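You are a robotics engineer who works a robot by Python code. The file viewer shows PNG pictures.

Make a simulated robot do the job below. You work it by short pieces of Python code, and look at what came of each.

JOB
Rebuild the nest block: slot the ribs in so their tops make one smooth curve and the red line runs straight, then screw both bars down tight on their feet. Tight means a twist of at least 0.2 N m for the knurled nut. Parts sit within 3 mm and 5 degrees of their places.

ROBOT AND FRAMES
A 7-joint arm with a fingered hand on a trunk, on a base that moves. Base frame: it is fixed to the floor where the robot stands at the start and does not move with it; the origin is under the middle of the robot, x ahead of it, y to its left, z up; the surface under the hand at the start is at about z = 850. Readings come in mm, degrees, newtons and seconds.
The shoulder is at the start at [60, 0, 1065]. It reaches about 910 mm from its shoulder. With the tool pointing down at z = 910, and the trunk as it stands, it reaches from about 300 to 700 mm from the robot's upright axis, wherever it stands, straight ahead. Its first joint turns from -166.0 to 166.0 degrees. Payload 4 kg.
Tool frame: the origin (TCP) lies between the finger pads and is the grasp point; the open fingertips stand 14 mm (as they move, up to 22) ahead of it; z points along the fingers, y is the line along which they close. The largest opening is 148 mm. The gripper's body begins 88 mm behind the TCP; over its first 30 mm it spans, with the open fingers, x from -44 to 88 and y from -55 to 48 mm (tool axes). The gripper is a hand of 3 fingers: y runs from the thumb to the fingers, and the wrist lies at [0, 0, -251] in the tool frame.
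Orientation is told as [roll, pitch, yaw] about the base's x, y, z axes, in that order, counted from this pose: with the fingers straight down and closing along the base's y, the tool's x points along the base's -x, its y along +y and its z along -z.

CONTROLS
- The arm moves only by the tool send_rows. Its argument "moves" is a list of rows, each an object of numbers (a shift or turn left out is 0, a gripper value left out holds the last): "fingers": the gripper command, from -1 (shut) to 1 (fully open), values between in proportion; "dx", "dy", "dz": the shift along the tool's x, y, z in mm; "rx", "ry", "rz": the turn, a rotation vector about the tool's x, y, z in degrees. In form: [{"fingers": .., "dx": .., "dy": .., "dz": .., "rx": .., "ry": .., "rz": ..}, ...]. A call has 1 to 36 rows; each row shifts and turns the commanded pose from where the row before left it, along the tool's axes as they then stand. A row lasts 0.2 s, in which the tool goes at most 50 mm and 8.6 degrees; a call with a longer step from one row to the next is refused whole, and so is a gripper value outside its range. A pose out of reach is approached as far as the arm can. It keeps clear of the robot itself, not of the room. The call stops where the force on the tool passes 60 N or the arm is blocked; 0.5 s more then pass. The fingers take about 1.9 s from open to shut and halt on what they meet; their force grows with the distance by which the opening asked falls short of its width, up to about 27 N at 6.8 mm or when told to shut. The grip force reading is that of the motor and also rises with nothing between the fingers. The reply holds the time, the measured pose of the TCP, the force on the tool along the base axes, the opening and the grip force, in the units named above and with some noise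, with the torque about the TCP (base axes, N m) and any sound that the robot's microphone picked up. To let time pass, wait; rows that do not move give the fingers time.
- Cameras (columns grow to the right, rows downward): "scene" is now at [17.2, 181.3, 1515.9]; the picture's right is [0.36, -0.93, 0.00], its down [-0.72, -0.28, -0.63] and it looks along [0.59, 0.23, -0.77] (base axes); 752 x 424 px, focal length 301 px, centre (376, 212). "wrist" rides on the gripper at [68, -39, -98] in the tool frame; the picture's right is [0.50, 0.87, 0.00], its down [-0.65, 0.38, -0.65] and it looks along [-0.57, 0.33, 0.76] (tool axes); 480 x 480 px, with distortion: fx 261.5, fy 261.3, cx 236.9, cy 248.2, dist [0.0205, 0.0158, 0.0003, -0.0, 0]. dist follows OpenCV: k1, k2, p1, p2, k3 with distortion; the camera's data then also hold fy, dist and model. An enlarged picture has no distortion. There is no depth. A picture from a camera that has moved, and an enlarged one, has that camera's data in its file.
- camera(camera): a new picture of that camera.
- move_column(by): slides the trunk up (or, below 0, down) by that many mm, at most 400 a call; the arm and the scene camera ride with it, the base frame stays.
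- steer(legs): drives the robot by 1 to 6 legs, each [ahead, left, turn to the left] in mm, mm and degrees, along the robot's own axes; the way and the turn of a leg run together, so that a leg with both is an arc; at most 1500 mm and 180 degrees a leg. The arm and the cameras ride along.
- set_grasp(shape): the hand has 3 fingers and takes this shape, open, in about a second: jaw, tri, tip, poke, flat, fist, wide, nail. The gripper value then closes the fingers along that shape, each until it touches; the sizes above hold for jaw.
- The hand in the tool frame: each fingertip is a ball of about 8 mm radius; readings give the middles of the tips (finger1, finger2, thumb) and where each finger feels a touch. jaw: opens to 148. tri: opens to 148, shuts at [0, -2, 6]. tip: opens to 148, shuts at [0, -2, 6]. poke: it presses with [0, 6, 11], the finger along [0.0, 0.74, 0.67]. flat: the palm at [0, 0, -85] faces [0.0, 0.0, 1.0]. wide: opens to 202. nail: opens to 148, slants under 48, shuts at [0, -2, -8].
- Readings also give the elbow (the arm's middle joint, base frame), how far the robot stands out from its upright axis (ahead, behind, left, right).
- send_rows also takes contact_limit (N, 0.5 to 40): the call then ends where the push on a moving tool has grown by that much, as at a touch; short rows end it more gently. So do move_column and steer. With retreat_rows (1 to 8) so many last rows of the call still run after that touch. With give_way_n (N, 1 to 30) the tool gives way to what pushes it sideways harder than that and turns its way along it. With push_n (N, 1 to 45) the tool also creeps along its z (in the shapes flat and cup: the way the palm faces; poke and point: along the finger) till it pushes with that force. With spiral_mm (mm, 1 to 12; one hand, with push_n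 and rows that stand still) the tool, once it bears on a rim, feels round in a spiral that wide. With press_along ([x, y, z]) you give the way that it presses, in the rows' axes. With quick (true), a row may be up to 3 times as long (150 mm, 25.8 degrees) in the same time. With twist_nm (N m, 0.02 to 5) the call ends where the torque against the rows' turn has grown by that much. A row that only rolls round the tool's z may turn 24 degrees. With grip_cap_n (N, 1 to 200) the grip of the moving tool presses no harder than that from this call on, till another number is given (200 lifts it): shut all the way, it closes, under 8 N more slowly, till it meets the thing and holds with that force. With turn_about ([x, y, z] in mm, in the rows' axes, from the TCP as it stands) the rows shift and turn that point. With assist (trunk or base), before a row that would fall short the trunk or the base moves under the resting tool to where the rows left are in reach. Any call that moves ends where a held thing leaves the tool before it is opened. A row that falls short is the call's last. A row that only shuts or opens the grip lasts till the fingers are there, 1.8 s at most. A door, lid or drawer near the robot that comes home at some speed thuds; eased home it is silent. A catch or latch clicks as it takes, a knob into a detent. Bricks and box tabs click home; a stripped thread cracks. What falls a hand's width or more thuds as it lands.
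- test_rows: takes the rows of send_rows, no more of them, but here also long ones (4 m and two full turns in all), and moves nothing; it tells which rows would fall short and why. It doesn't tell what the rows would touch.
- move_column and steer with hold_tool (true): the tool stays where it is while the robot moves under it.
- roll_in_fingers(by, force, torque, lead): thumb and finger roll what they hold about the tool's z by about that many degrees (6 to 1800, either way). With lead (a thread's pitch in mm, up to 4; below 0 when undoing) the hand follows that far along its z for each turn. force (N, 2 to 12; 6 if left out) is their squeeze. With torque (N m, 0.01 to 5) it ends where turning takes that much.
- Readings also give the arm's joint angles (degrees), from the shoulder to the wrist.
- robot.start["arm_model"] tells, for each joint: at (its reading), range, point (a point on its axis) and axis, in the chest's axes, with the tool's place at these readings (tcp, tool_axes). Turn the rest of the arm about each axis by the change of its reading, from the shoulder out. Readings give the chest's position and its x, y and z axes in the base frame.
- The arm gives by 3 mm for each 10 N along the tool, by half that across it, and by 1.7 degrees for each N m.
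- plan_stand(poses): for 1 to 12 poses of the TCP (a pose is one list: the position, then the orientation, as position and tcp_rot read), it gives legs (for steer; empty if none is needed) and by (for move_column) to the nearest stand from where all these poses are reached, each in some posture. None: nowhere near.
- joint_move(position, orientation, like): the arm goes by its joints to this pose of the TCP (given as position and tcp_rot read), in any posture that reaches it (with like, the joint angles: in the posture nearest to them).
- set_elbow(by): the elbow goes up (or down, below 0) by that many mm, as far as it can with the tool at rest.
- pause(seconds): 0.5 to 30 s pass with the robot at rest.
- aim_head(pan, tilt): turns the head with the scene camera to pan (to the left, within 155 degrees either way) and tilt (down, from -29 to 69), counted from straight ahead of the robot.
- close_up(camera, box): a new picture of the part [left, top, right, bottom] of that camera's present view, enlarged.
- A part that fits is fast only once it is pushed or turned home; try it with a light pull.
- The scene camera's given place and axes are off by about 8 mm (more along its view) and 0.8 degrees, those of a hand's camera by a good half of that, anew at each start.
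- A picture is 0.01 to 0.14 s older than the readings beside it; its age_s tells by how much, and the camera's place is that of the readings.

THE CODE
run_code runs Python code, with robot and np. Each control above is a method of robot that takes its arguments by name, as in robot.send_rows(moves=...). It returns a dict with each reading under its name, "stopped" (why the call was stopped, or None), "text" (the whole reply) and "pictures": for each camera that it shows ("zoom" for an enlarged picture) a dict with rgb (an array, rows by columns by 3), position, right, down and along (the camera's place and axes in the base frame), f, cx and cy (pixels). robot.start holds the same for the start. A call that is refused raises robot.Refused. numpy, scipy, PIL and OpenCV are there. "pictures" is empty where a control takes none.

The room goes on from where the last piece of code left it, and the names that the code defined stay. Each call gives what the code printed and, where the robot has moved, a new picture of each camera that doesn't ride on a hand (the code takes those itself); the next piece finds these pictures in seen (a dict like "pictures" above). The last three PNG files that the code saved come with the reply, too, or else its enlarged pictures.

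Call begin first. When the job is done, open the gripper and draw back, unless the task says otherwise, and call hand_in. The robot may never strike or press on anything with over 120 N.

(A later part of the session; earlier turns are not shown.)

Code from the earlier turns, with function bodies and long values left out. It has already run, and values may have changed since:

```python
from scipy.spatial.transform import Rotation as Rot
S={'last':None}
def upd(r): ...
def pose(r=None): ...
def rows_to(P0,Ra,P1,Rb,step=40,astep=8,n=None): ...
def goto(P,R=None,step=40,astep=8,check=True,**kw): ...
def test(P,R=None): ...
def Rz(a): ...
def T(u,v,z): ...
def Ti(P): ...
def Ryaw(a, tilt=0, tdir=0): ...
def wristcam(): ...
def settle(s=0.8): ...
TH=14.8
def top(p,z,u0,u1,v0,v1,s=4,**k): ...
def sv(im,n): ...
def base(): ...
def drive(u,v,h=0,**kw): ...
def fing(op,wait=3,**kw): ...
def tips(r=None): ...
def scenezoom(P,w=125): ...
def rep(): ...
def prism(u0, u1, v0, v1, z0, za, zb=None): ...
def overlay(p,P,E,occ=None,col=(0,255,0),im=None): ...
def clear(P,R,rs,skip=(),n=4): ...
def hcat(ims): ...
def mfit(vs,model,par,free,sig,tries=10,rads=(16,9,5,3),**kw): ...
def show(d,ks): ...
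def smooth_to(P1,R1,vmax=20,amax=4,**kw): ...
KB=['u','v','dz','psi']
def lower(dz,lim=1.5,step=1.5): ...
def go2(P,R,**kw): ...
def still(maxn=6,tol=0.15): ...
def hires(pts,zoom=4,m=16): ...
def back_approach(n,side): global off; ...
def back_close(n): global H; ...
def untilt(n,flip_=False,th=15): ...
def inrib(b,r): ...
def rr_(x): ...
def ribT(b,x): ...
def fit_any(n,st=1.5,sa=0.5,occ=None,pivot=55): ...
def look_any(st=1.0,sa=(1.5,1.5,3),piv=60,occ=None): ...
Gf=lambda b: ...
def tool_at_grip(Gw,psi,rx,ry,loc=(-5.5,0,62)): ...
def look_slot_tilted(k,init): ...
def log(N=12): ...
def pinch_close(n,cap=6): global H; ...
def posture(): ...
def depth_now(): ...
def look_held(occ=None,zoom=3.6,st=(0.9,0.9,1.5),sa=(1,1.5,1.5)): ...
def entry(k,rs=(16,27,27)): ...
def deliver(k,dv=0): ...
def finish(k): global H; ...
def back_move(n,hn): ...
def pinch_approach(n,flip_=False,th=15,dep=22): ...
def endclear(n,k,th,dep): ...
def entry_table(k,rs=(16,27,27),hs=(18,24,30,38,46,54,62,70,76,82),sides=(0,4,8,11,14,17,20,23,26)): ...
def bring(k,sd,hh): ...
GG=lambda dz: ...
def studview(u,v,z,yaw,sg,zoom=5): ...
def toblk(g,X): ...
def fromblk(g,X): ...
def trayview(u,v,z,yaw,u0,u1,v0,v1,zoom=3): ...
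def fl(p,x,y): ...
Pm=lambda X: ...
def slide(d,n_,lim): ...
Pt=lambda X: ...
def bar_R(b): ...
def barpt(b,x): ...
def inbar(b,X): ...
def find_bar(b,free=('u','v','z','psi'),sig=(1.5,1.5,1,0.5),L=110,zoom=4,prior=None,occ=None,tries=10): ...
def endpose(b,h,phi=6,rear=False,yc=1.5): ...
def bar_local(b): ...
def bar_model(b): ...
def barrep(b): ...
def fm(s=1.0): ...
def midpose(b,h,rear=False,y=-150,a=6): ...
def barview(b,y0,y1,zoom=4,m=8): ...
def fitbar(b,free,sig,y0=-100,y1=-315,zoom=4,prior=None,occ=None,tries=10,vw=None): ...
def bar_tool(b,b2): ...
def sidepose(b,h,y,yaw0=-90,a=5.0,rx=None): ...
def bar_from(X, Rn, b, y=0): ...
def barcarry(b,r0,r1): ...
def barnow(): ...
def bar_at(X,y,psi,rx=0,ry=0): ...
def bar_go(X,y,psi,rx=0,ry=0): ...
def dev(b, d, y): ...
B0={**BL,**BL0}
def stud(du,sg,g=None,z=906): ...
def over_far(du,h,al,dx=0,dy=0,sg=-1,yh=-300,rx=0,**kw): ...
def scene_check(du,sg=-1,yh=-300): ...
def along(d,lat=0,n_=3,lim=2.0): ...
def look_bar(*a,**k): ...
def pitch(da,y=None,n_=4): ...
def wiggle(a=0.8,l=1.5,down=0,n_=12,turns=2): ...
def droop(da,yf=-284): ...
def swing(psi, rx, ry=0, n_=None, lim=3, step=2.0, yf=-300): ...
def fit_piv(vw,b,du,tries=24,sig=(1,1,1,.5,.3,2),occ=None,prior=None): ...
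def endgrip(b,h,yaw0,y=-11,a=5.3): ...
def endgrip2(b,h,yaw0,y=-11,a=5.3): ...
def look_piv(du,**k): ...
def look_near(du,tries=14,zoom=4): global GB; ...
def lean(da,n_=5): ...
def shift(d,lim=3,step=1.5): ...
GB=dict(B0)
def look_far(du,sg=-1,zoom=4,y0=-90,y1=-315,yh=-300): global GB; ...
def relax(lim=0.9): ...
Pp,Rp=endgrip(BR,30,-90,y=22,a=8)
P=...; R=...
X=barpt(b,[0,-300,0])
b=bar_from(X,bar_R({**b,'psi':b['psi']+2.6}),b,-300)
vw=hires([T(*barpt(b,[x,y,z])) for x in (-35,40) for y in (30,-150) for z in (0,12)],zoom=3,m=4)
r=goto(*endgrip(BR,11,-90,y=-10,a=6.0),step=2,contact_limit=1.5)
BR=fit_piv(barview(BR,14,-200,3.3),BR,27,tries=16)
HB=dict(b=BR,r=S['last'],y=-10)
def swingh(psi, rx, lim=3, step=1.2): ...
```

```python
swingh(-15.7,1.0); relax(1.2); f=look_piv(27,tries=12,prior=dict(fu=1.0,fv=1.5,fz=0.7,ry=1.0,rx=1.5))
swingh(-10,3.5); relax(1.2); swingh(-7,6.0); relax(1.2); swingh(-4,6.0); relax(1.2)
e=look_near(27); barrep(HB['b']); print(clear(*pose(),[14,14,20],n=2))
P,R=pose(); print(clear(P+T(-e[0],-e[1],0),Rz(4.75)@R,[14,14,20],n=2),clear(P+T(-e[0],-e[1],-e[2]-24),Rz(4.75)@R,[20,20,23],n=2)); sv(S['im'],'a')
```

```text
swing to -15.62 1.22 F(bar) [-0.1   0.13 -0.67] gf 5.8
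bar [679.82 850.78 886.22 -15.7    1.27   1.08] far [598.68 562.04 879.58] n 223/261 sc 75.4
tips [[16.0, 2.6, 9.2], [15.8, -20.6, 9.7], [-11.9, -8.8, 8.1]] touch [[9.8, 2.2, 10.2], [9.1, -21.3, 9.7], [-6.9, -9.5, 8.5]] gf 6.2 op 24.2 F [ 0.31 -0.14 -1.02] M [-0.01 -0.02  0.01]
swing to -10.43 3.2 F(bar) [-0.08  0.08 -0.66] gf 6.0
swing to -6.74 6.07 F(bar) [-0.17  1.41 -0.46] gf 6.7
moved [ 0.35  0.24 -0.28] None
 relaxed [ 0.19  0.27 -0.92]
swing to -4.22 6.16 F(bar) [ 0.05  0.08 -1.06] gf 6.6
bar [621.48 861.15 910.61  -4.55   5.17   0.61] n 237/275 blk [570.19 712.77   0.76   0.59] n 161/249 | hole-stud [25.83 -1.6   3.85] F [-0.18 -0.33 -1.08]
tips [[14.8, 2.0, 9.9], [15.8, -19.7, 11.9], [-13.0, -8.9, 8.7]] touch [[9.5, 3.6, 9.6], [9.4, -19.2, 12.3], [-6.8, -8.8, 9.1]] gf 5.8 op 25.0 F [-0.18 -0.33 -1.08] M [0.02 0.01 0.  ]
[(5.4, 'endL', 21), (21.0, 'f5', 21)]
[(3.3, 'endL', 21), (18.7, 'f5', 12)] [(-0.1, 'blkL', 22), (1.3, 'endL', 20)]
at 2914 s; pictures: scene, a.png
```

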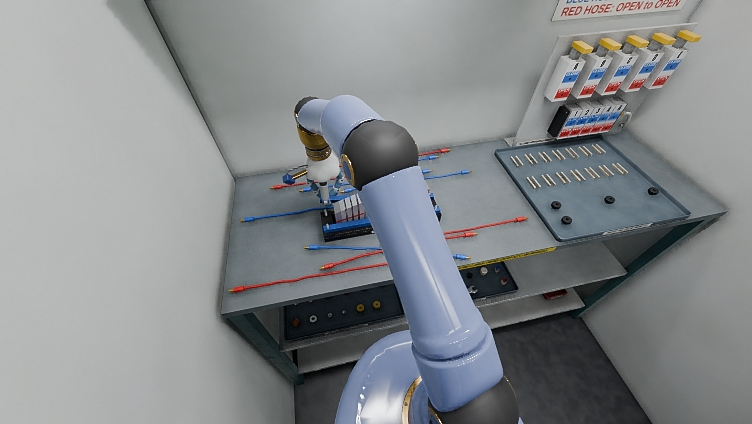

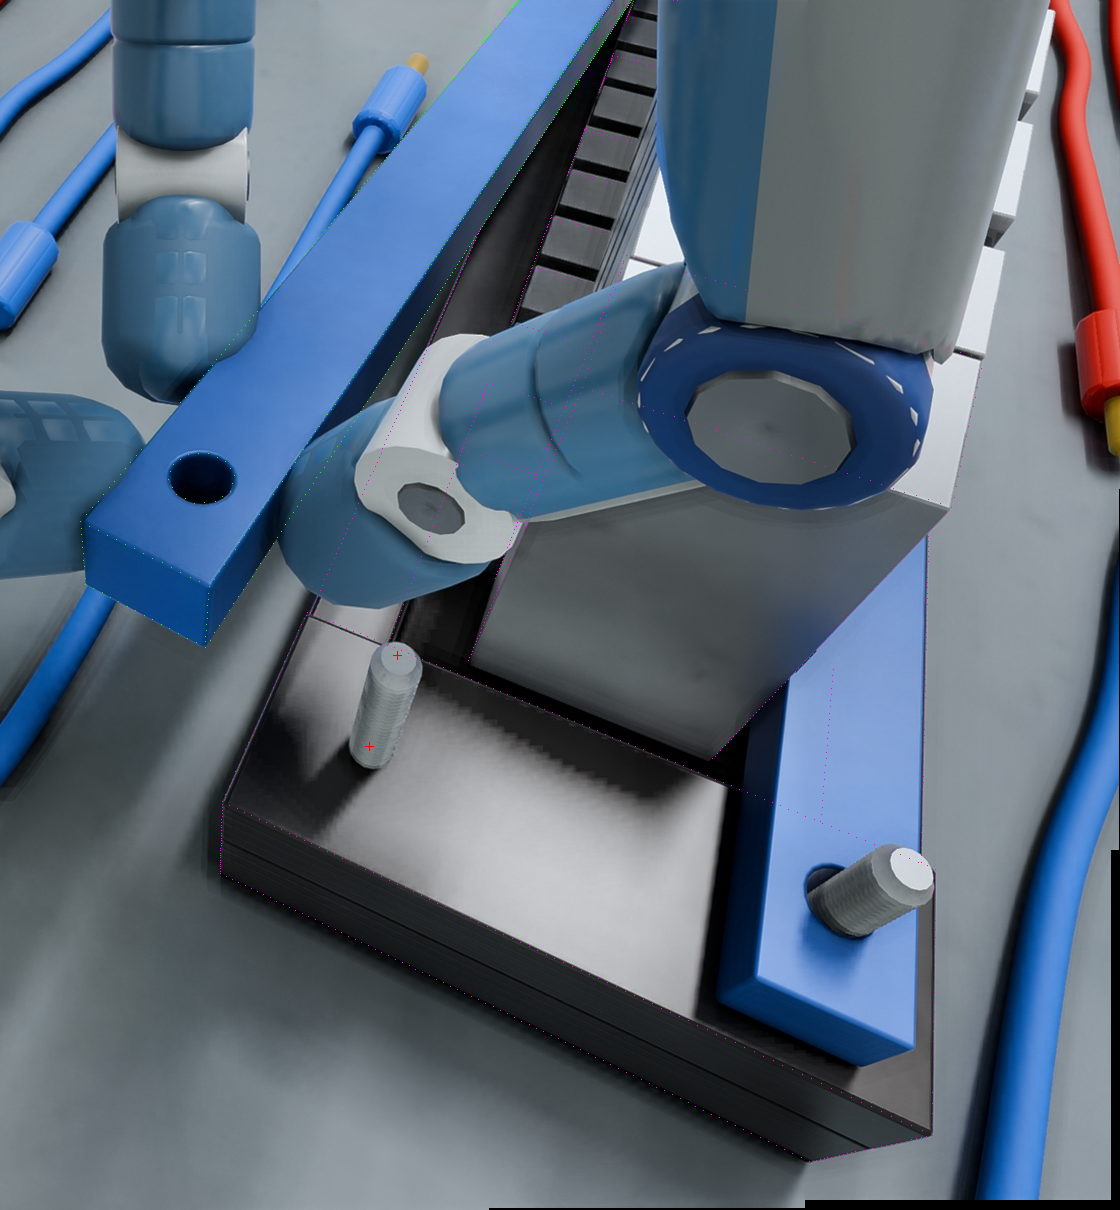

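```python
shift([-e[0]+3,1.2,0.8]); e=look_near(27)
for i in range(5):
    if abs(e[0])<0.6 and abs(e[1])<1.3 and 1<e[2]<5.5: break
    F=Ti(S['last']['mean force']); shift([-e[0],float(np.clip(-e[1]-0.5,-1,1)) if F[1]>-1.2 else 0,float(np.clip(3-e[2],-3,3))]); e=look_near(27)
barrep(HB['b']); print(clear(*pose(),[14,14,20],n=2))
if abs(e[0])<0.9 and abs(e[1])<1.5:
    st=lower(e[2]+6,lim=2,step=0.8); e=look_near(27); barrep(HB['b'])
sv(S['im'],'a')
```

```text
bar [597.76 861.93 909.17  -0.19   4.47   0.61] n 131/171 blk [570.64 712.12  -0.47   0.75] n 121/191 | hole-stud [ 2.08 -0.23  3.65] F [-0.06 -0.72 -1.11]
bar [595.28 861.29 910.33   0.04   4.29   0.27] n 130/161 blk [569.81 711.58   0.41   0.66] n 165/190 | hole-stud [ 0.19 -0.29  3.92] F [ 0.57 -0.34 -0.92]
tips [[16.5, 1.6, 9.7], [15.9, -19.9, 11.4], [-12.6, -7.9, 8.5]] touch [[8.7, 1.3, 9.2], [9.7, -22.0, 10.5], [-6.7, -8.3, 9.1]] gf 6.0 op 24.6 F [ 0.57 -0.34 -0.92] M [-0.01 -0.02  0.1 ]
[(4.3, 'endL', 22), (17.2, 'f5', 12)]
lowered 9.4 stop stopped in row 12: the force on the tool changed by as much as was asked; the commanded pose now lies on the row's line, as far along as the tool got F [-0.09  0.75 -1.02]
bar [596.13 862.27 901.     0.22   2.97   0.01] n 121/162 blk [570.7  712.16  -0.44   0.71] n 127/177 | hole-stud [ 0.3   0.09 -4.56] F [ 0.25  0.72 -0.85]
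tips [[16.6, 1.2, 10.0], [15.2, -21.7, 11.4], [-12.6, -8.2, 8.7]] touch [[9.1, 1.2, 9.2], [9.8, -21.0, 10.8], [-5.8, -8.6, 9.0]] gf 5.5 op 24.8 F [ 0.25  0.72 -0.85] M [-0.01 -0.01  0.07]
at 2924 s; pictures: scene, a.png
```

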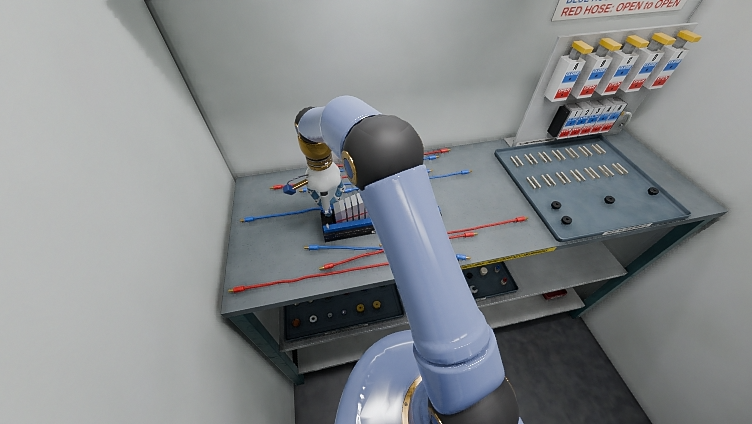

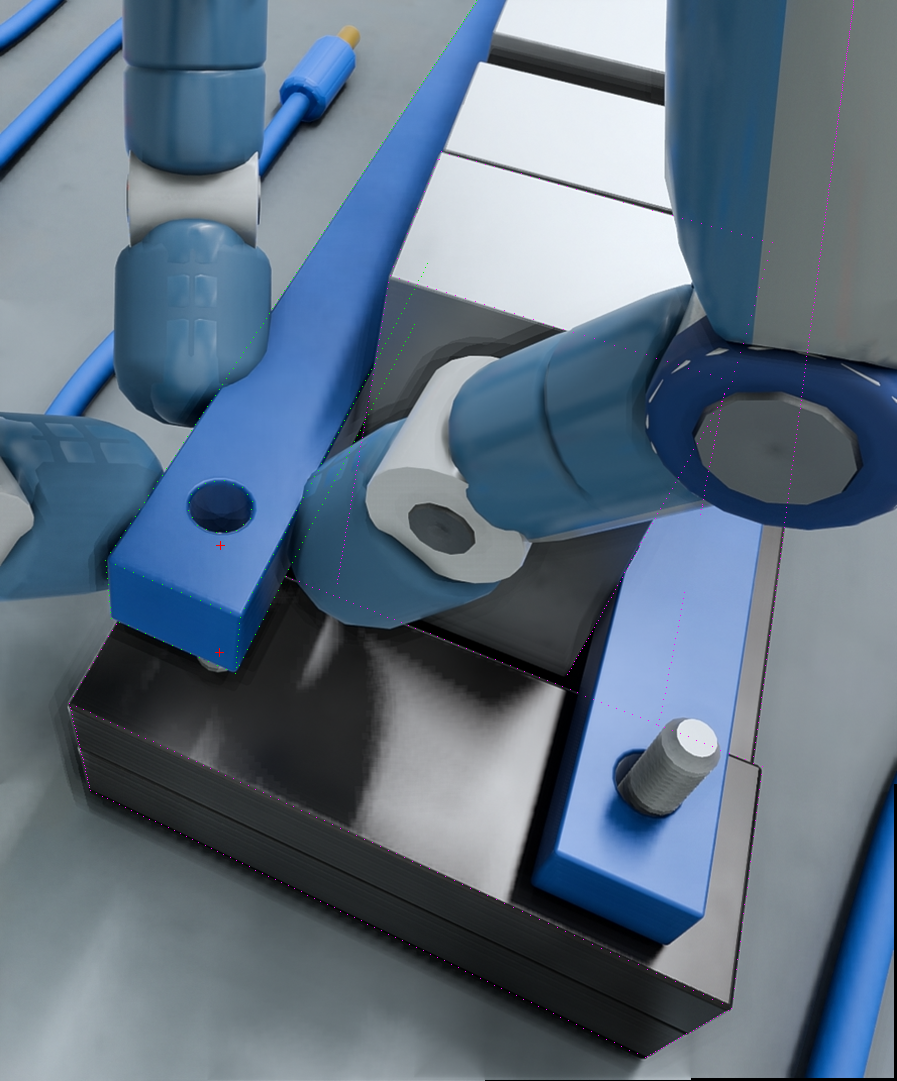

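```python
for i in range(4):
    z_=Ti(tips())[:,2].min()
    if z_<891.8: break
    F=Ti(S['last']['mean force']); shift([np.clip(F[0]*0.3,-.5,.5),np.clip(F[1]*0.4,-.7,.7),-min(7,z_-891)],lim=3,step=1.0); still(); rep()
fing(29,5); still(); rep()
P,R=pose(); r=goto(P+T(0,3,62),R,step=3,contact_limit=2); still()
P,R=pose(); smooth_to(P+T(-10,10,45),R); fing(120,3,grip_cap_n=200); still()
w=hires([T(*fromblk(B0,[a,c_,z_])) for a in (-50,50) for c_ in (-20,166) for z_ in (872,900)],zoom=3.5,m=6); sv(w['rgb'][::-1,::-1],'a')
```

```text
24.4 gf 6.0 F [0.3 2.5 0.2] tips [[611.9, 862.8, 904.3], [610.3, 840.2, 903.3], [582.8, 853.3, 902.5]] touch [[605.1, 862.7, 904.1], [605.9, 840.4, 903.7], [589.3, 852.4, 902.4]]
23.9 gf 6.2 F [ 0.2  0.6 -0.6] tips [[611.4, 863.4, 897.9], [610.3, 840.9, 896.8], [582.3, 854.0, 896.1]] touch [[604.3, 863.4, 898.3], [604.4, 841.5, 897.4], [588.8, 853.5, 896.2]]
STOPPED stopped in row 6: the force on the tool changed by as much as was asked; the commanded pose now lies on the row's line, as far along as the tool got
23.9 gf 6.7 F [-0.1 -0.1 -0.9] tips [[612.3, 861.9, 892.2], [611.5, 840.3, 892.0], [583.5, 853.4, 891.2]] touch [[605.5, 862.2, 892.2], [605.7, 840.2, 892.3], [589.2, 852.3, 891.8]]
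30.2 gf 0.1 F [ 0.7 -0.  -0. ] tips [[614.1, 864.5, 891.8], [612.9, 838.7, 891.6], [582.0, 854.3, 890.5]] touch [None, None, None]
at 2946 s; pictures: scene, a.png
```

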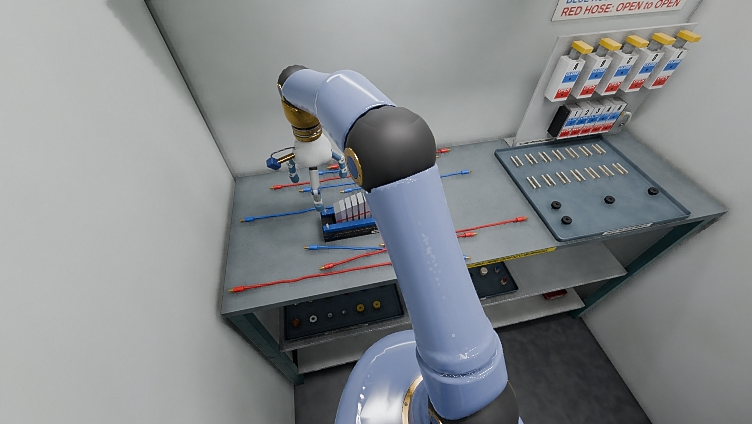

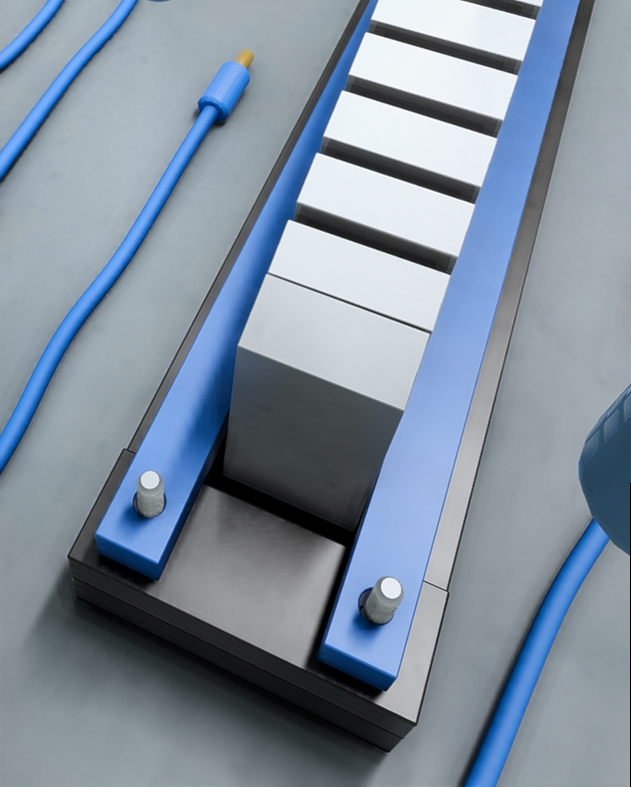

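```python
go2(T(500,720,1030),Ryaw(-60),vmax=25,amax=6); posture(); r=drive(0,190); still(); print(base(),r['stopped'])
def nut_model(b):
    V=list(prism(-9,9,-9,9,b['hh']-10.5,b['hh']-0.6)); E=[]
    for r_,z_,n_ in ((b['R'],b['hh']-0.3,16),(b['rc'],b['hh'],10)):
        i0=len(V); k_=1/np.cos(np.pi/n_/1.732); V+=[[r_*k_*np.cos(a),r_*k_*np.sin(a),z_] for a in np.arange(n_)*2*np.pi/n_]; E+=[(0,i0+i,i0+(i+1)%n_) for i in range(n_)]
    Rn=Rot.from_euler('xy',[b['rx'],b['ry']],degrees=True).as_matrix(); V=np.array(V,float)-[0,0,b['hh']]
    return [(V@Rn.T+np.array([b['u'],b['v'],b['z']+b['hh']]))@Rz(TH).T],E
N0=dict(u=451,v=202,z=853.3,rx=0,ry=0,R=12.5,rc=4.0,hh=17.0)
def nutview(b,zoom=6,m=8): return hires([T(b['u']+x,b['v']+y,b['z']+z) for x in (-16,16) for y in (-16,16) for z in (0,17)],zoom=zoom,m=m)
def find_nut(b,free=('u','v'),sig=(2,2),tries=14,prior=None,vw=None):
    still(); vw=vw or nutview(b); f=mfit([vw],nut_model,b,list(free),list(sig),rads=(24,12,6,3),ds=1.0,tries=tries,prior=prior,minc=1.5); show(f,['u','v','z','rx','ry','R','rc']); S['vw']=vw
    S['im']=overlay(vw,*nut_model(f))[::-1,::-1]; return f
def nutpose(b,h,yaw): R=Ryaw(yaw); return T(b['u'],b['v'],b['z']+h)-R@np.array([0,0,6.]),R
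NU=dict(N0); go2(*nutpose(NU,70,-30),vmax=25,amax=6); fing(40,4); go2(*nutpose(NU,34,-30),vmax=12)
NU=find_nut(NU,sig=(3,3),tries=24); NU=find_nut(NU,('u','v','R','rc'),(.5,.5,.2,.2),vw=S['vw']); sv(S['im'],'a')
```

```text
(array([ -3.77, 181.07]), -1.3000000000000007) None
{'u': 449.91, 'v': 202.91, 'z': 853.3, 'rx': 0.0, 'ry': 0.0, 'R': 12.5, 'rc': 4.0, 'med': 1.24, 'n': 44.0, 'N': 107.0, 'sc': 32.52}
{'u': 449.69, 'v': 202.89, 'z': 853.3, 'rx': 0.0, 'ry': 0.0, 'R': 12.64, 'rc': 3.32, 'med': 0.53, 'n': 85.0, 'N': 128.0, 'sc': 46.82}
at 2962 s; pictures: scene, a.png
```

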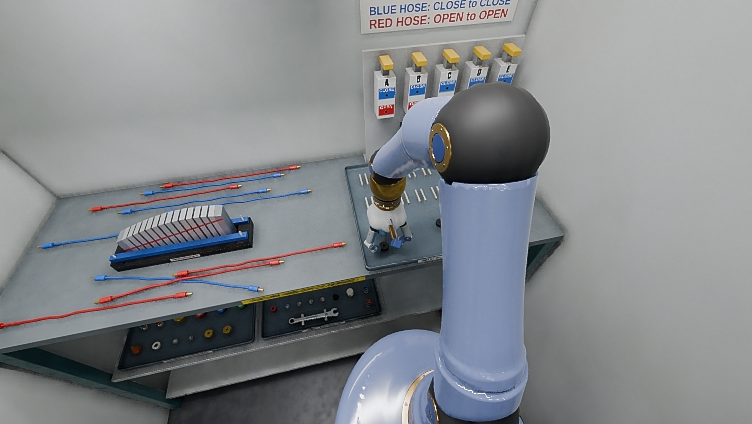

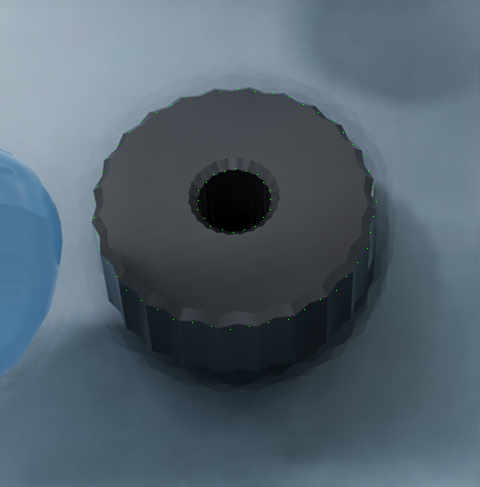

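```python
N0.update(rc=3.3,R=12.65); NU.update(rc=3.3,R=12.65)
go2(*nutpose(NU,34,-90),vmax=10,amax=6); NU=find_nut(NU,sig=(1,1),tries=8); fing(34,3)
r=goto(*nutpose(NU,12,-90),step=3,contact_limit=1.5); NU=find_nut(NU,sig=(1,1),tries=8); rep(); im0=S['vw']['rgb'][::-1,::-1]; q0=S['last']['joint angles']; t0=S['last']['t']
r=upd(robot.roll_in_fingers(by=90,force=4)); print(r['text']); print(q0,t0)
still(); rep(); vw=nutview(NU); sv(hcat([im0,vw['rgb'][::-1,::-1],S['wp']['rgb'][::-1,::-1]]),'a')
```

```text
{'u': 450.72, 'v': 203.23, 'z': 853.3, 'rx': 0.0, 'ry': 0.0, 'R': 12.65, 'rc': 3.3, 'med': 0.58, 'n': 88.0, 'N': 128.0, 'sc': 47.32}
{'u': 450.83, 'v': 204.8, 'z': 853.3, 'rx': 0.0, 'ry': 0.0, 'R': 12.65, 'rc': 3.3, 'med': 0.7, 'n': 82.0, 'N': 126.0, 'sc': 44.59}
33.5 gf 0.0 F [-0.2  0.1 -0.1] tips [[464.6, 224.4, 866.9], [464.9, 181.4, 867.1], [427.3, 203.9, 867.3]] touch [None, None, None]
t: 2977.9
position: [384.4, 310.0, 872.9]
tcp_rot: [-0.3, -0.1, -165.4]
force: [-0.1, -0.3, -0.3]
mean force: [-0.09, 0.01, 0.0]
torque: [0.01, -0.04, 0.02]
opening: 32.6
gripper_force: 0.0
shape: tip
fingertips: [[21.1, 11.5, 5.5], [-21.2, 11.7, 5.8], [0.0, -24.8, 6.3]]
joint angles: [-26.0, 26.2, -25.5, 119.0, 18.3, 38.6, 77.0]
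elbow: [158.4, 291.7, 1357.1]
trunk travel left (down, up): [-503.0, 87.0]
robot x, y, heading: [-49.9, 174.1, 13.5]
stands out: [546.0, 295.0, 325.0, 318.0]
chest position: [-48.5, 176.4, 1067.3]
chest axes: [[0.9734, 0.2292, -0.0001], [-0.2292, 0.9734, -0.0001], [0.0, 0.0001, 1.0]]
head pan, tilt: [-10.0, 50.1]
fingers rolled: 90.0
strokes: 2
[-8.9, 24.1, -4.8, 119.0, 3.2, 37.2, 0.4] 2969.8
32.7 gf 0.1 F [-0.1  0.2  0.2] tips [[471.4, 189.6, 867.8], [429.1, 189.6, 867.6], [450.4, 226.0, 867.3]] touch [None, None, None]
at 2978 s; pictures: scene, a.png
```

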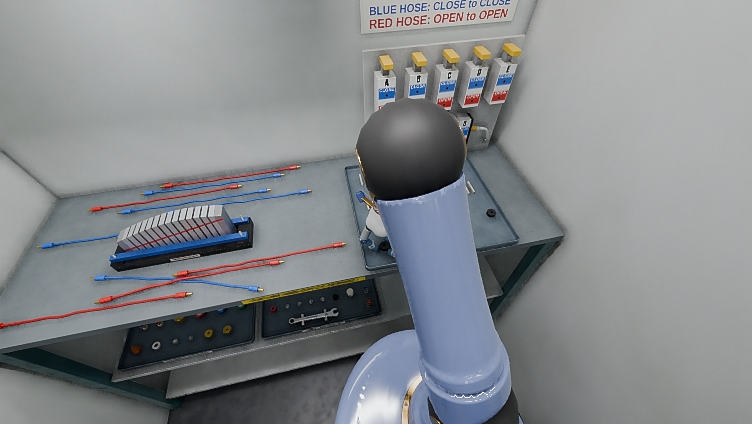

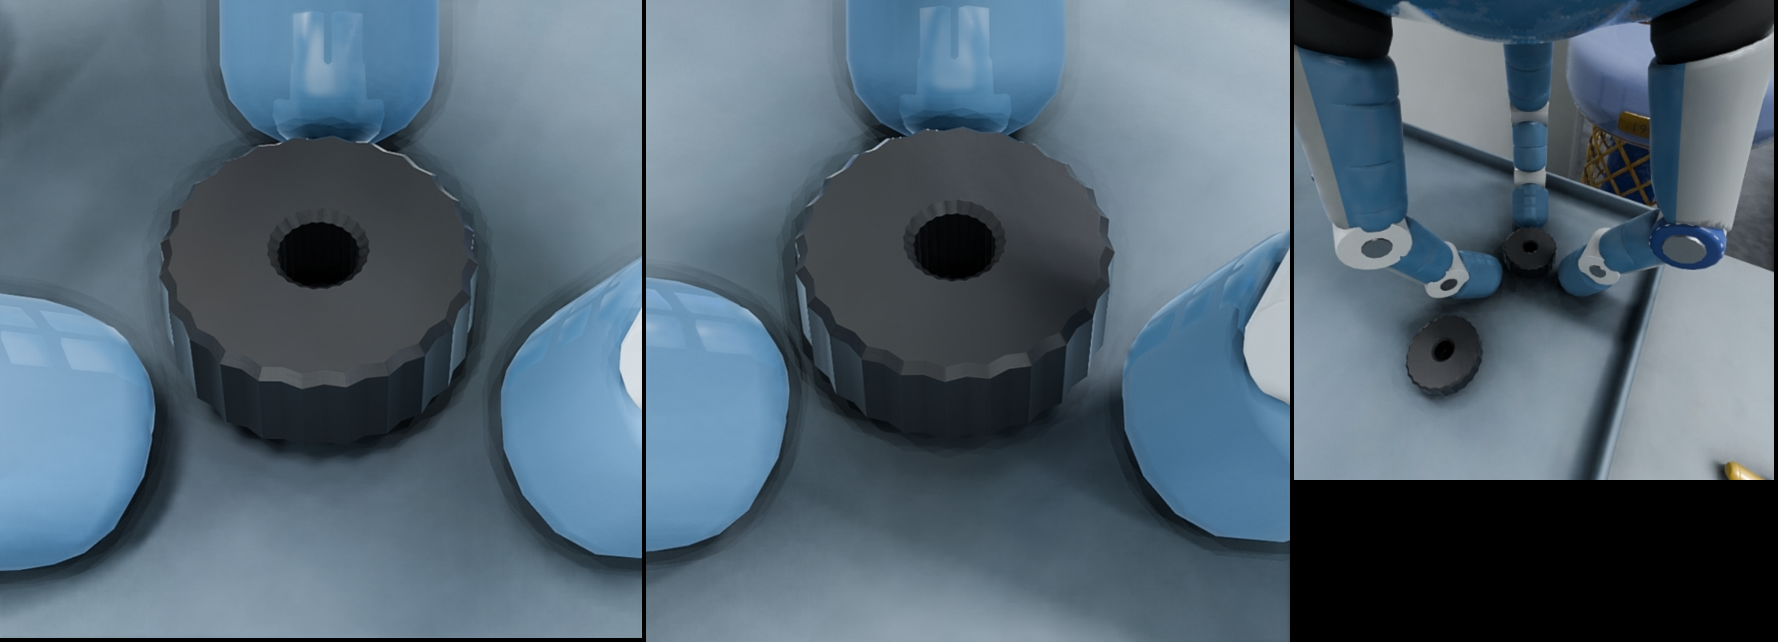

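```python
def grab_nut(b,yaw):
    global HN
    b=find_nut(b,sig=(1,1),tries=8)
    for i in range(3):
        c=Ti(tips()).mean(0)-np.array([b['u'],b['v'],b['z']])
        if np.hypot(c[0],c[1])<1.5 and abs(c[2]-11.2)<1.0: break
        goto(*nutpose(b,11.2,yaw),step=2,contact_limit=2); settle(0.5); b=find_nut(b,sig=(1,1),tries=8)
    fing(26,2,grip_cap_n=6); fing(10,5,grip_cap_n=6); settle(0.8); still(); rep()
    if not S['last'].get('touch') or not all(S['last']['touch']): raise RuntimeError('no grip')
    b=find_nut(b,sig=(1,1),tries=10); P,R=pose(); HN=dict(b=b,loc=R.T@(T(b['u'],b['v'],b['z'])-P),ax=R.T@np.array([0,0,1.]))
    goto(P+[0,0,8],R,step=2); still(); look_nut()
def nutnow():
    P,R=pose(); X=Ti(P+R@HN['loc']); a=Ti(R@HN['ax']); c=X+17*a
    return {**HN['b'],'u':c[0],'v':c[1],'z':c[2]-17,'rx':np.degrees(-np.arcsin(a[1])),'ry':np.degrees(np.arcsin(a[0]))},X
def look_nut():
    b,X=nutnow(); f=find_nut(b,('u','v','z'),(.4,.4,.4),tries=8,prior={'z':4}); d=np.array([f[k]-b[k] for k in 'uvz']); print('nut jump',d,'loc',HN['loc']); return d
grab_nut(NU,-180); sv(S['im'],'a')
```

```text
{'u': 452.01, 'v': 203.41, 'z': 853.3, 'rx': 0.0, 'ry': 0.0, 'R': 12.65, 'rc': 3.3, 'med': 0.82, 'n': 73.0, 'N': 127.0, 'sc': 44.35}
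{'u': 453.8, 'v': 204.46, 'z': 853.3, 'rx': 0.0, 'ry': 0.0, 'R': 12.65, 'rc': 3.3, 'med': 0.61, 'n': 76.0, 'N': 116.0, 'sc': 42.66}
{'u': 453.03, 'v': 204.38, 'z': 853.3, 'rx': 0.0, 'ry': 0.0, 'R': 12.65, 'rc': 3.3, 'med': 0.57, 'n': 79.0, 'N': 118.0, 'sc': 44.34}
STOPPED stopped in row 2: the force on the tool changed by as much as was asked; the commanded pose now lies on the row's line, as far along as the tool got
{'u': 452.36, 'v': 203.82, 'z': 853.3, 'rx': 0.0, 'ry': 0.0, 'R': 12.65, 'rc': 3.3, 'med': 0.84, 'n': 70.0, 'N': 128.0, 'sc': 43.38}
28.6 gf 5.8 F [0.4 0.1 0.4] tips [[468.1, 195.3, 866.3], [436.1, 194.9, 866.4], [452.6, 223.9, 865.8]] touch [[462.1, 198.1, 866.1], [442.9, 197.9, 865.4], [452.5, 217.7, 866.2]]
{'u': 453.55, 'v': 207.57, 'z': 853.3, 'rx': 0.0, 'ry': 0.0, 'R': 12.65, 'rc': 3.3, 'med': 1.08, 'n': 47.0, 'N': 100.0, 'sc': 32.5}
{'u': 454.54, 'v': 205.4, 'z': 861.98, 'rx': 0.04, 'ry': 0.01, 'R': 12.65, 'rc': 3.3, 'med': 0.75, 'n': 73.0, 'N': 123.0, 'sc': 43.23}
nut jump [ 0.6  -0.12  0.89] loc [ 1.13 -3.33 16.94]
at 2991 s; pictures: scene, a.png
```

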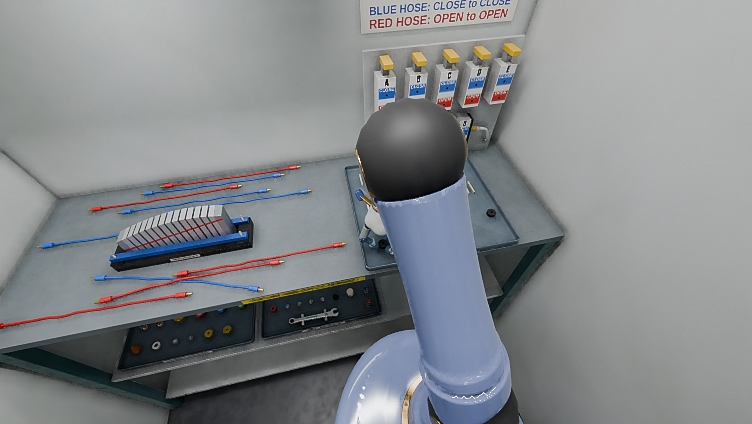

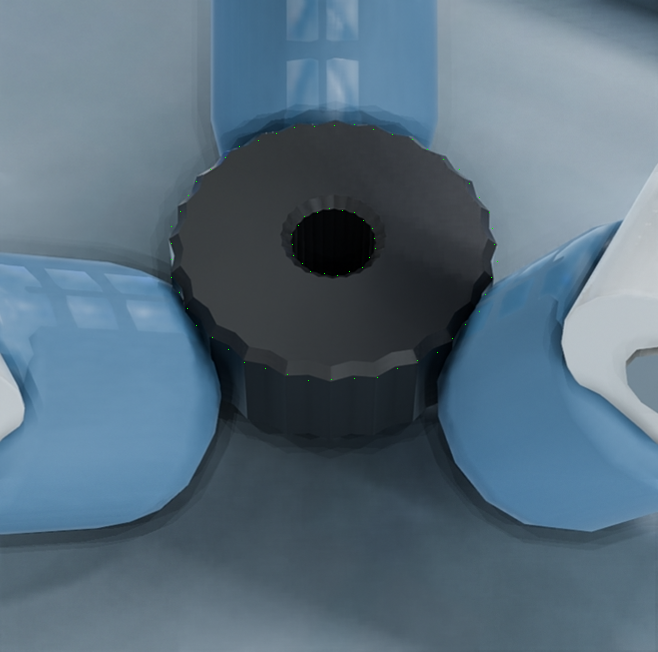

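```python
print(B0,KB,GB)
r=settle(0.5); print(r['text']); 
p=wristcam(); sv(p['rgb'],'a')
```

```text
{'u': 570.7, 'v': 712.6, 'psi': 0.75, 'hd': 18, 'ei': np.float64(110.174543141845), 'eo': np.float64(125.7085522091813), 'zf': np.float64(866.9325537475688), 'zLi': np.float64(937.8692598941097), 'zLo': np.float64(931.9461954619406), 'zRi': np.float64(968.0706859006743), 'zRo': np.float64(965.0607609039546), 'hw': np.float64(41.70178349986799), 'bi': np.float64(135.02969006872158), 'bo': np.float64(164.41004572072734), 'zb': np.float64(879.3346286830445), 'ri': np.float64(29.610997080667875), 'zr': np.float64(875.6717039730594), 'z0': np.float64(848.551903256855), 'p': 16.0, 'dw': 1.5, 'zd': np.float64(875.8793381252926), 'dz': 0.0, 'rx': 0, 'ry': 0} ['u', 'v', 'dz', 'psi'] {'u': 570.697533587822, 'v': 712.1611555166552, 'psi': 0.7136754901955364, 'hd': 18, 'ei': np.float64(110.174543141845), 'eo': np.float64(125.7085522091813), 'zf': np.float64(866.9325537475688), 'zLi': np.float64(937.8692598941097), 'zLo': np.float64(931.9461954619406), 'zRi': np.float64(968.0706859006743), 'zRo': np.float64(965.0607609039546), 'hw': np.float64(41.70178349986799), 'bi': np.float64(135.02969006872158), 'bo': np.float64(164.41004572072734), 'zb': np.float64(879.3346286830445), 'ri': np.float64(29.610997080667875), 'zr': np.float64(875.6717039730594), 'z0': np.float64(848.551903256855), 'p': 16.0, 'dw': 1.5, 'zd': np.float64(875.8793381252926), 'dz': -0.43982736737675154, 'rx': 0, 'ry': 0, 'med': 0.6468327189672132, 'n': 127, 'N': 177, 'sc': 42.387015917684884}
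t: 2991.7
position: [386.9, 314.3, 878.2]
tcp_rot: [-0.3, -0.2, -164.9]
force: [0.7, 0.7, -0.6]
mean force: [-0.17, -0.03, -0.22]
torque: [-0.02, 0.02, -0.03]
opening: 27.5
gripper_force: 6.1
shape: tip
fingertips: [[16.7, 8.6, 5.0], [-16.0, 8.9, 5.2], [-0.4, -19.8, 3.0]]
touch: [[10.1, 6.4, 4.3], [-10.7, 5.2, 5.5], [-0.1, -14.6, 3.5]]
joint angles: [-26.4, 25.8, -25.6, 118.4, 17.7, 39.6, 77.4]
elbow: [156.5, 291.4, 1359.2]
trunk travel left (down, up): [-503.0, 87.0]
robot x, y, heading: [-49.9, 174.1, 13.5]
stands out: [548.0, 295.0, 325.0, 318.0]
chest position: [-46.6, 177.7, 1067.6]
chest axes: [[0.9734, 0.2292, -0.0001], [-0.2292, 0.9734, -0.0001], [0.0001, 0.0001, 1.0]]
head pan, tilt: [-10.0, 50.1]
at 2992 s; pictures: scene, a.png
```

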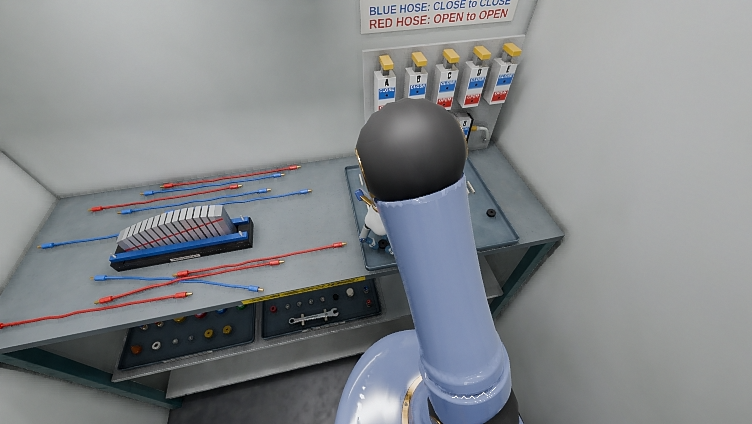

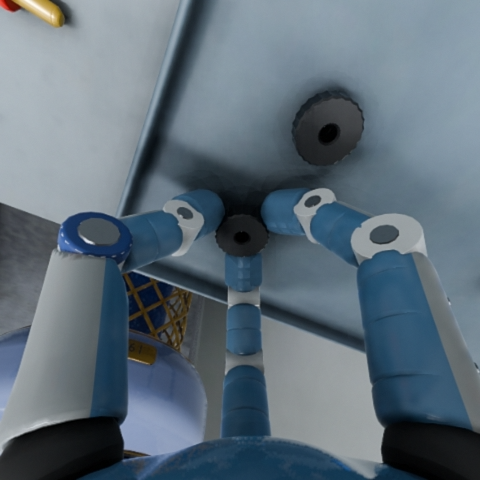

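```python
still()
P,R=pose()
go2(P+[0,0,125],R); print(S['last']['joint angles'])
P,R=pose()
for y in (-130,-80,-30):
    print(test(P,Ryaw(y)).split('\n')[0]); smooth_to(P,Ryaw(y),amax=7); print(y,S['last']['joint angles'],Ti(S['last']['elbow']))
still(); rep(); print(S['last']['fingertips'],S['last']['touch'])
p=wristcam(); sv(p['rgb'],'a')
```

```text
STOPPED stopped in row 7: the held thing left the tool; the commanded pose is now the measured one
Traceback (most recent call last):
  File "code217", line 3, in <module>
    go2(P+[0,0,125],R); print(S['last']['joint angles'])
    ~~~^^^^^^^^^^^^^^^
  File "code53", line 5, in go2
    return smooth_to(P,R,**kw)
  File "code34", line 20, in smooth_to
    if r['stopped']: print('STOPPED',r['stopped']); raise RuntimeError('stopped')
                                                    ^^^^^^^^^^^^^^^^^^^^^^^^^^^^^
RuntimeError: stopped
at 2994 s; pictures: scene
```

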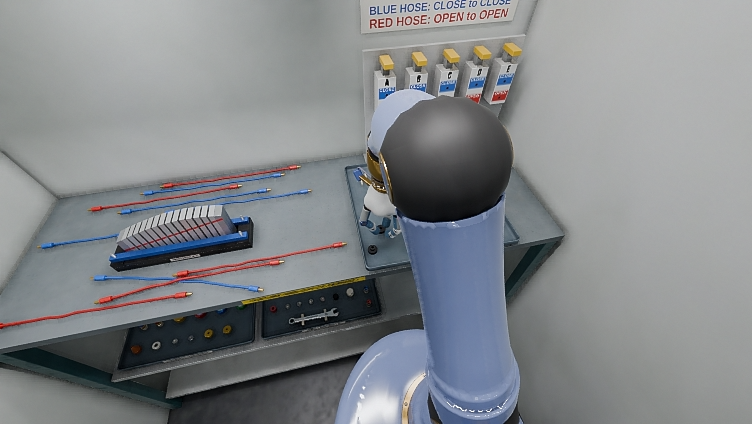

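```python
print(S['last']['text']); print(Ti(S['last']['position']))
still()
p=wristcam(); sv(p['rgb'],'a')
z=scenezoom(T(450,205,860),w=110); sv(z['rgb'],'b')
```

```text
t: 2994.0
position: [385.7, 313.8, 945.0]
tcp_rot: [-0.4, -0.1, -165.0]
force: [-0.2, -0.1, -0.3]
torque: [-0.03, 0.02, 0.03]
opening: 14.7
gripper_force: 2.6
shape: tip
fingertips: [[12.4, 6.9, 6.7], [-11.7, 7.0, 6.1], [-0.4, -17.2, 5.8]]
joint angles: [-29.6, 17.9, -28.9, 115.2, 11.7, 49.6, 82.5]
elbow: [120.6, 268.6, 1378.0]
joints allow a turn about the tool's z of: [130.0, -270.0]
trunk travel left (down, up): [-503.0, 87.0]
robot x, y, heading: [-49.9, 174.1, 13.4]
stands out: [547.0, 295.0, 325.0, 318.0]
chest position: [-46.9, 177.5, 1067.6]
chest axes: [[0.9734, 0.2292, 0.0003], [-0.2292, 0.9734, 0.0001], [-0.0003, -0.0001, 1.0]]
head pan, tilt: [-10.0, 50.1]
stopped in row 7: the held thing left the tool; the commanded pose is now the measured one
[453.06 204.86 945.  ]
at 2995 s; pictures: scene, a.png, b.png
```

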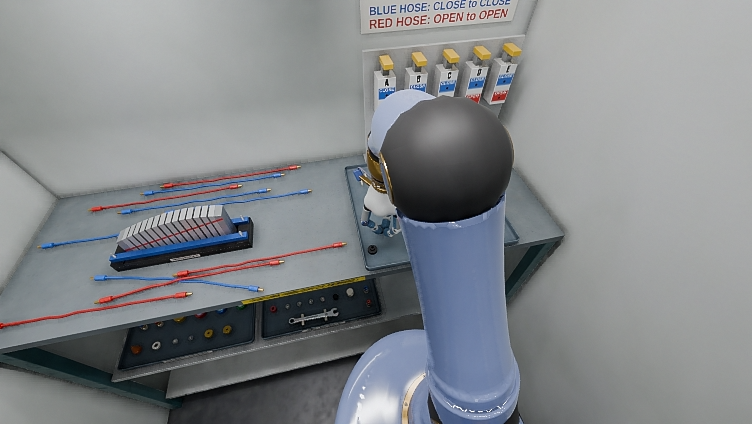

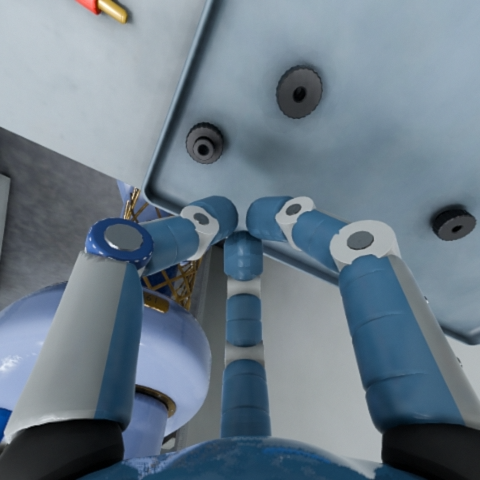

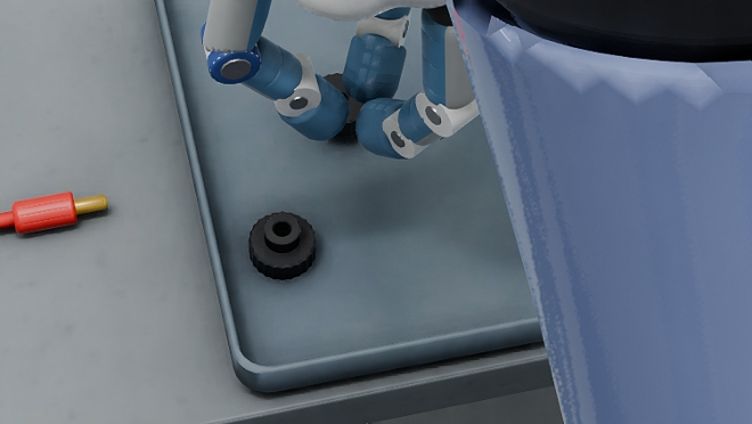

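```python
r=upd(robot.set_grasp(shape='nail')); print(r['opening'],r['fingertips'])
ims=[]
for op in (60,48,40,34,28,22,14):
    r=fing(op,5,grip_cap_n=6); print(op,r['opening'],r['fingertips'],r['gripper_force'])
    if op in (40,28):
        still(); z=scenezoom(T(453,205,955),w=110); ims.append(z['rgb'])
        if op==28: p=wristcam(); sv(p['rgb'],'b')
sv(np.vstack(ims),'a')
```

```text
138.3 [[65.3, 38.0, 8.0], [-67.6, 39.5, 7.8], [-0.1, -76.5, 8.1]]
60 59.4 [[33.9, 19.2, -0.4], [-32.0, 19.1, -1.1], [-0.9, -38.3, -0.9]] 0.1
48 48.3 [[27.6, 15.9, -7.5], [-28.1, 15.7, -8.3], [0.2, -31.6, -8.1]] 0.0
40 40.8 [[24.5, 14.3, -7.7], [-24.3, 14.1, -8.7], [-0.2, -28.2, -7.7]] 0.1
34 33.2 [[20.6, 11.9, -7.9], [-21.6, 13.6, -8.2], [-0.5, -24.6, -8.4]] 0.1
28 28.5 [[18.9, 11.1, -7.8], [-18.9, 11.0, -7.9], [0.3, -22.1, -8.1]] 0.0
22 22.1 [[15.4, 8.8, -9.3], [-15.6, 10.5, -8.6], [0.2, -18.6, -8.9]] 0.0
14 13.8 [[13.1, 6.9, -7.8], [-12.8, 6.8, -7.5], [-0.2, -15.8, -7.8]] 0.1
at 3011 s; pictures: scene, b.png, a.png
```

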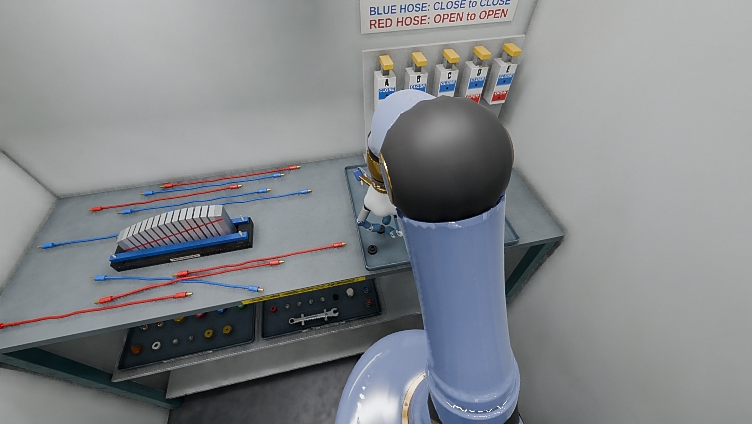

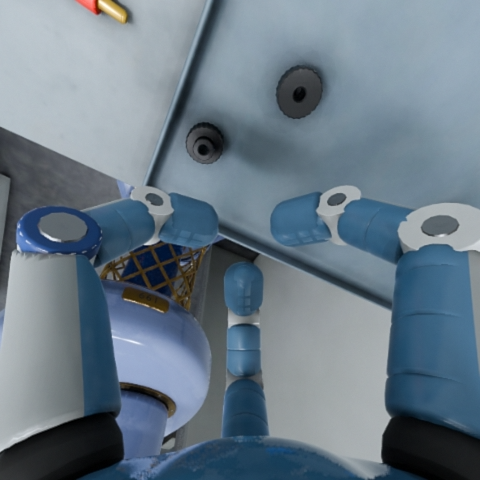

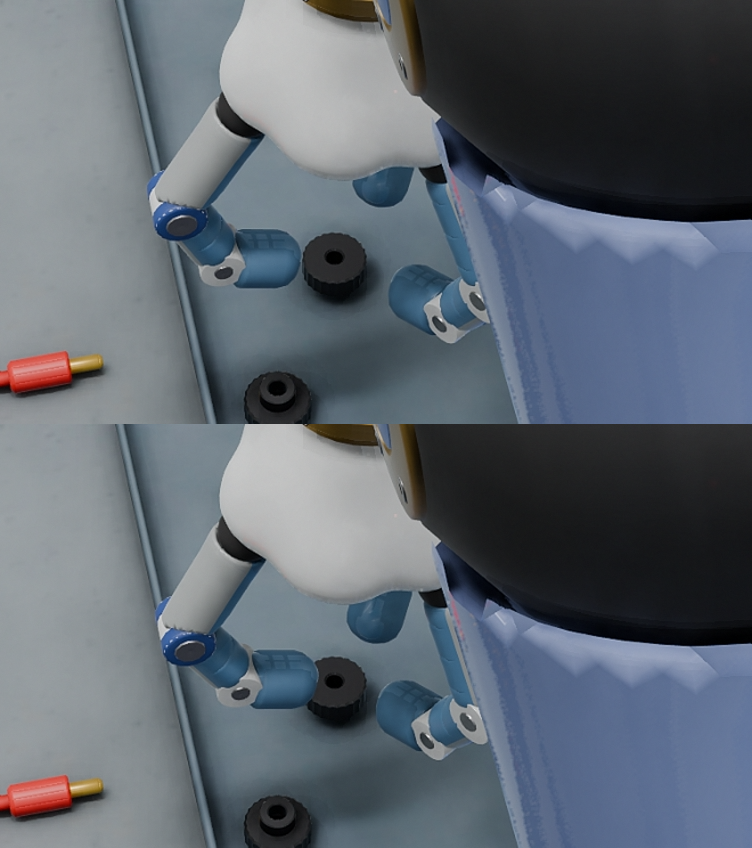

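```python
r=upd(robot.set_grasp(shape='tip')); fing(36,6,grip_cap_n=6)
N1={**N0,'u':506,'v':199}
P,R=nutpose(N1,45,-180); go2(P,R); 
N1=find_nut(N1); im1=S['im']
p=S['wp']; sv(hcat([im1,p['rgb'][::-1,::-1]]),'a'); print(Ti(tips()))
```

```text
{'u': 509.54, 'v': 199.31, 'z': 853.3, 'rx': 0.0, 'ry': 0.0, 'R': 12.65, 'rc': 3.3, 'med': 0.57, 'n': 85.0, 'N': 127.0, 'sc': 46.79}
[[529.03 184.34 899.56]
 [484.94 182.89 898.39]
 [506.89 223.06 899.31]]
at 3018 s; pictures: scene, a.png
```

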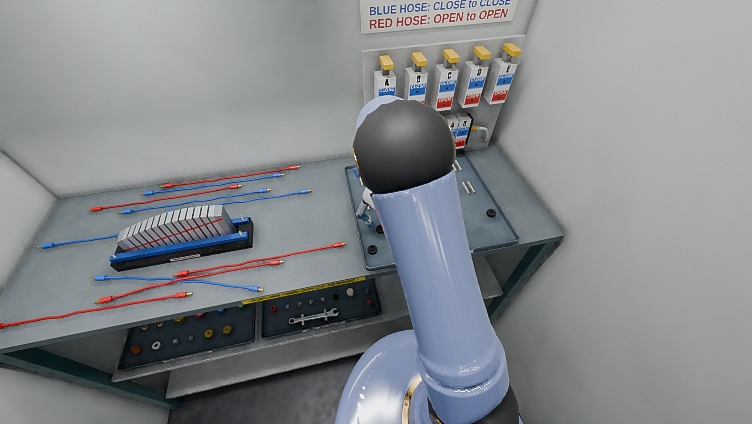

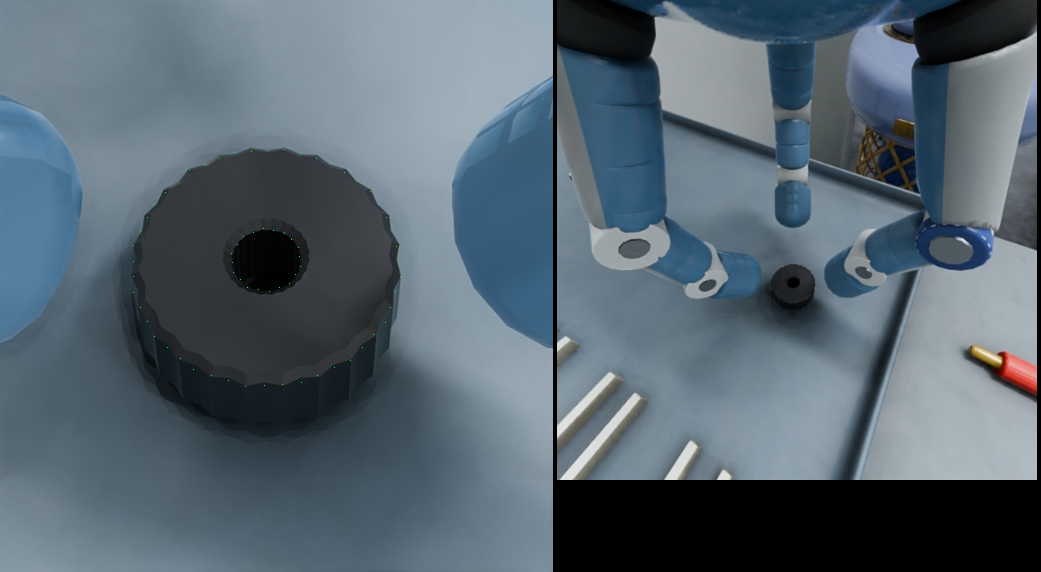

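```python
VW=[]; ims=[]
fing(70,4)
for (uu,vv,yaw,h) in ((455,225,-180,50),(435,212,-180,50)):
    P,R=nutpose({**N0,'u':uu,'v':vv},h,yaw); go2(P,R); still()
    vw=hires([T(455+x,232+y,853+z) for x in (-20,20) for y in (-20,20) for z in (0,17)],zoom=5,m=4); VW.append(vw); ims.append(vw['rgb'][::-1,::-1]); print(Ti(vw['position']),vw['rgb'].shape)
sv(hcat(ims),'a'); sv(S['wp']['rgb'],'b')
```

```text
[ 519.47  265.51 1004.56] (534, 518, 3)
[ 501.57  255.26 1005.46] (610, 564, 3)
at 3025 s; pictures: scene, a.png, b.png
```

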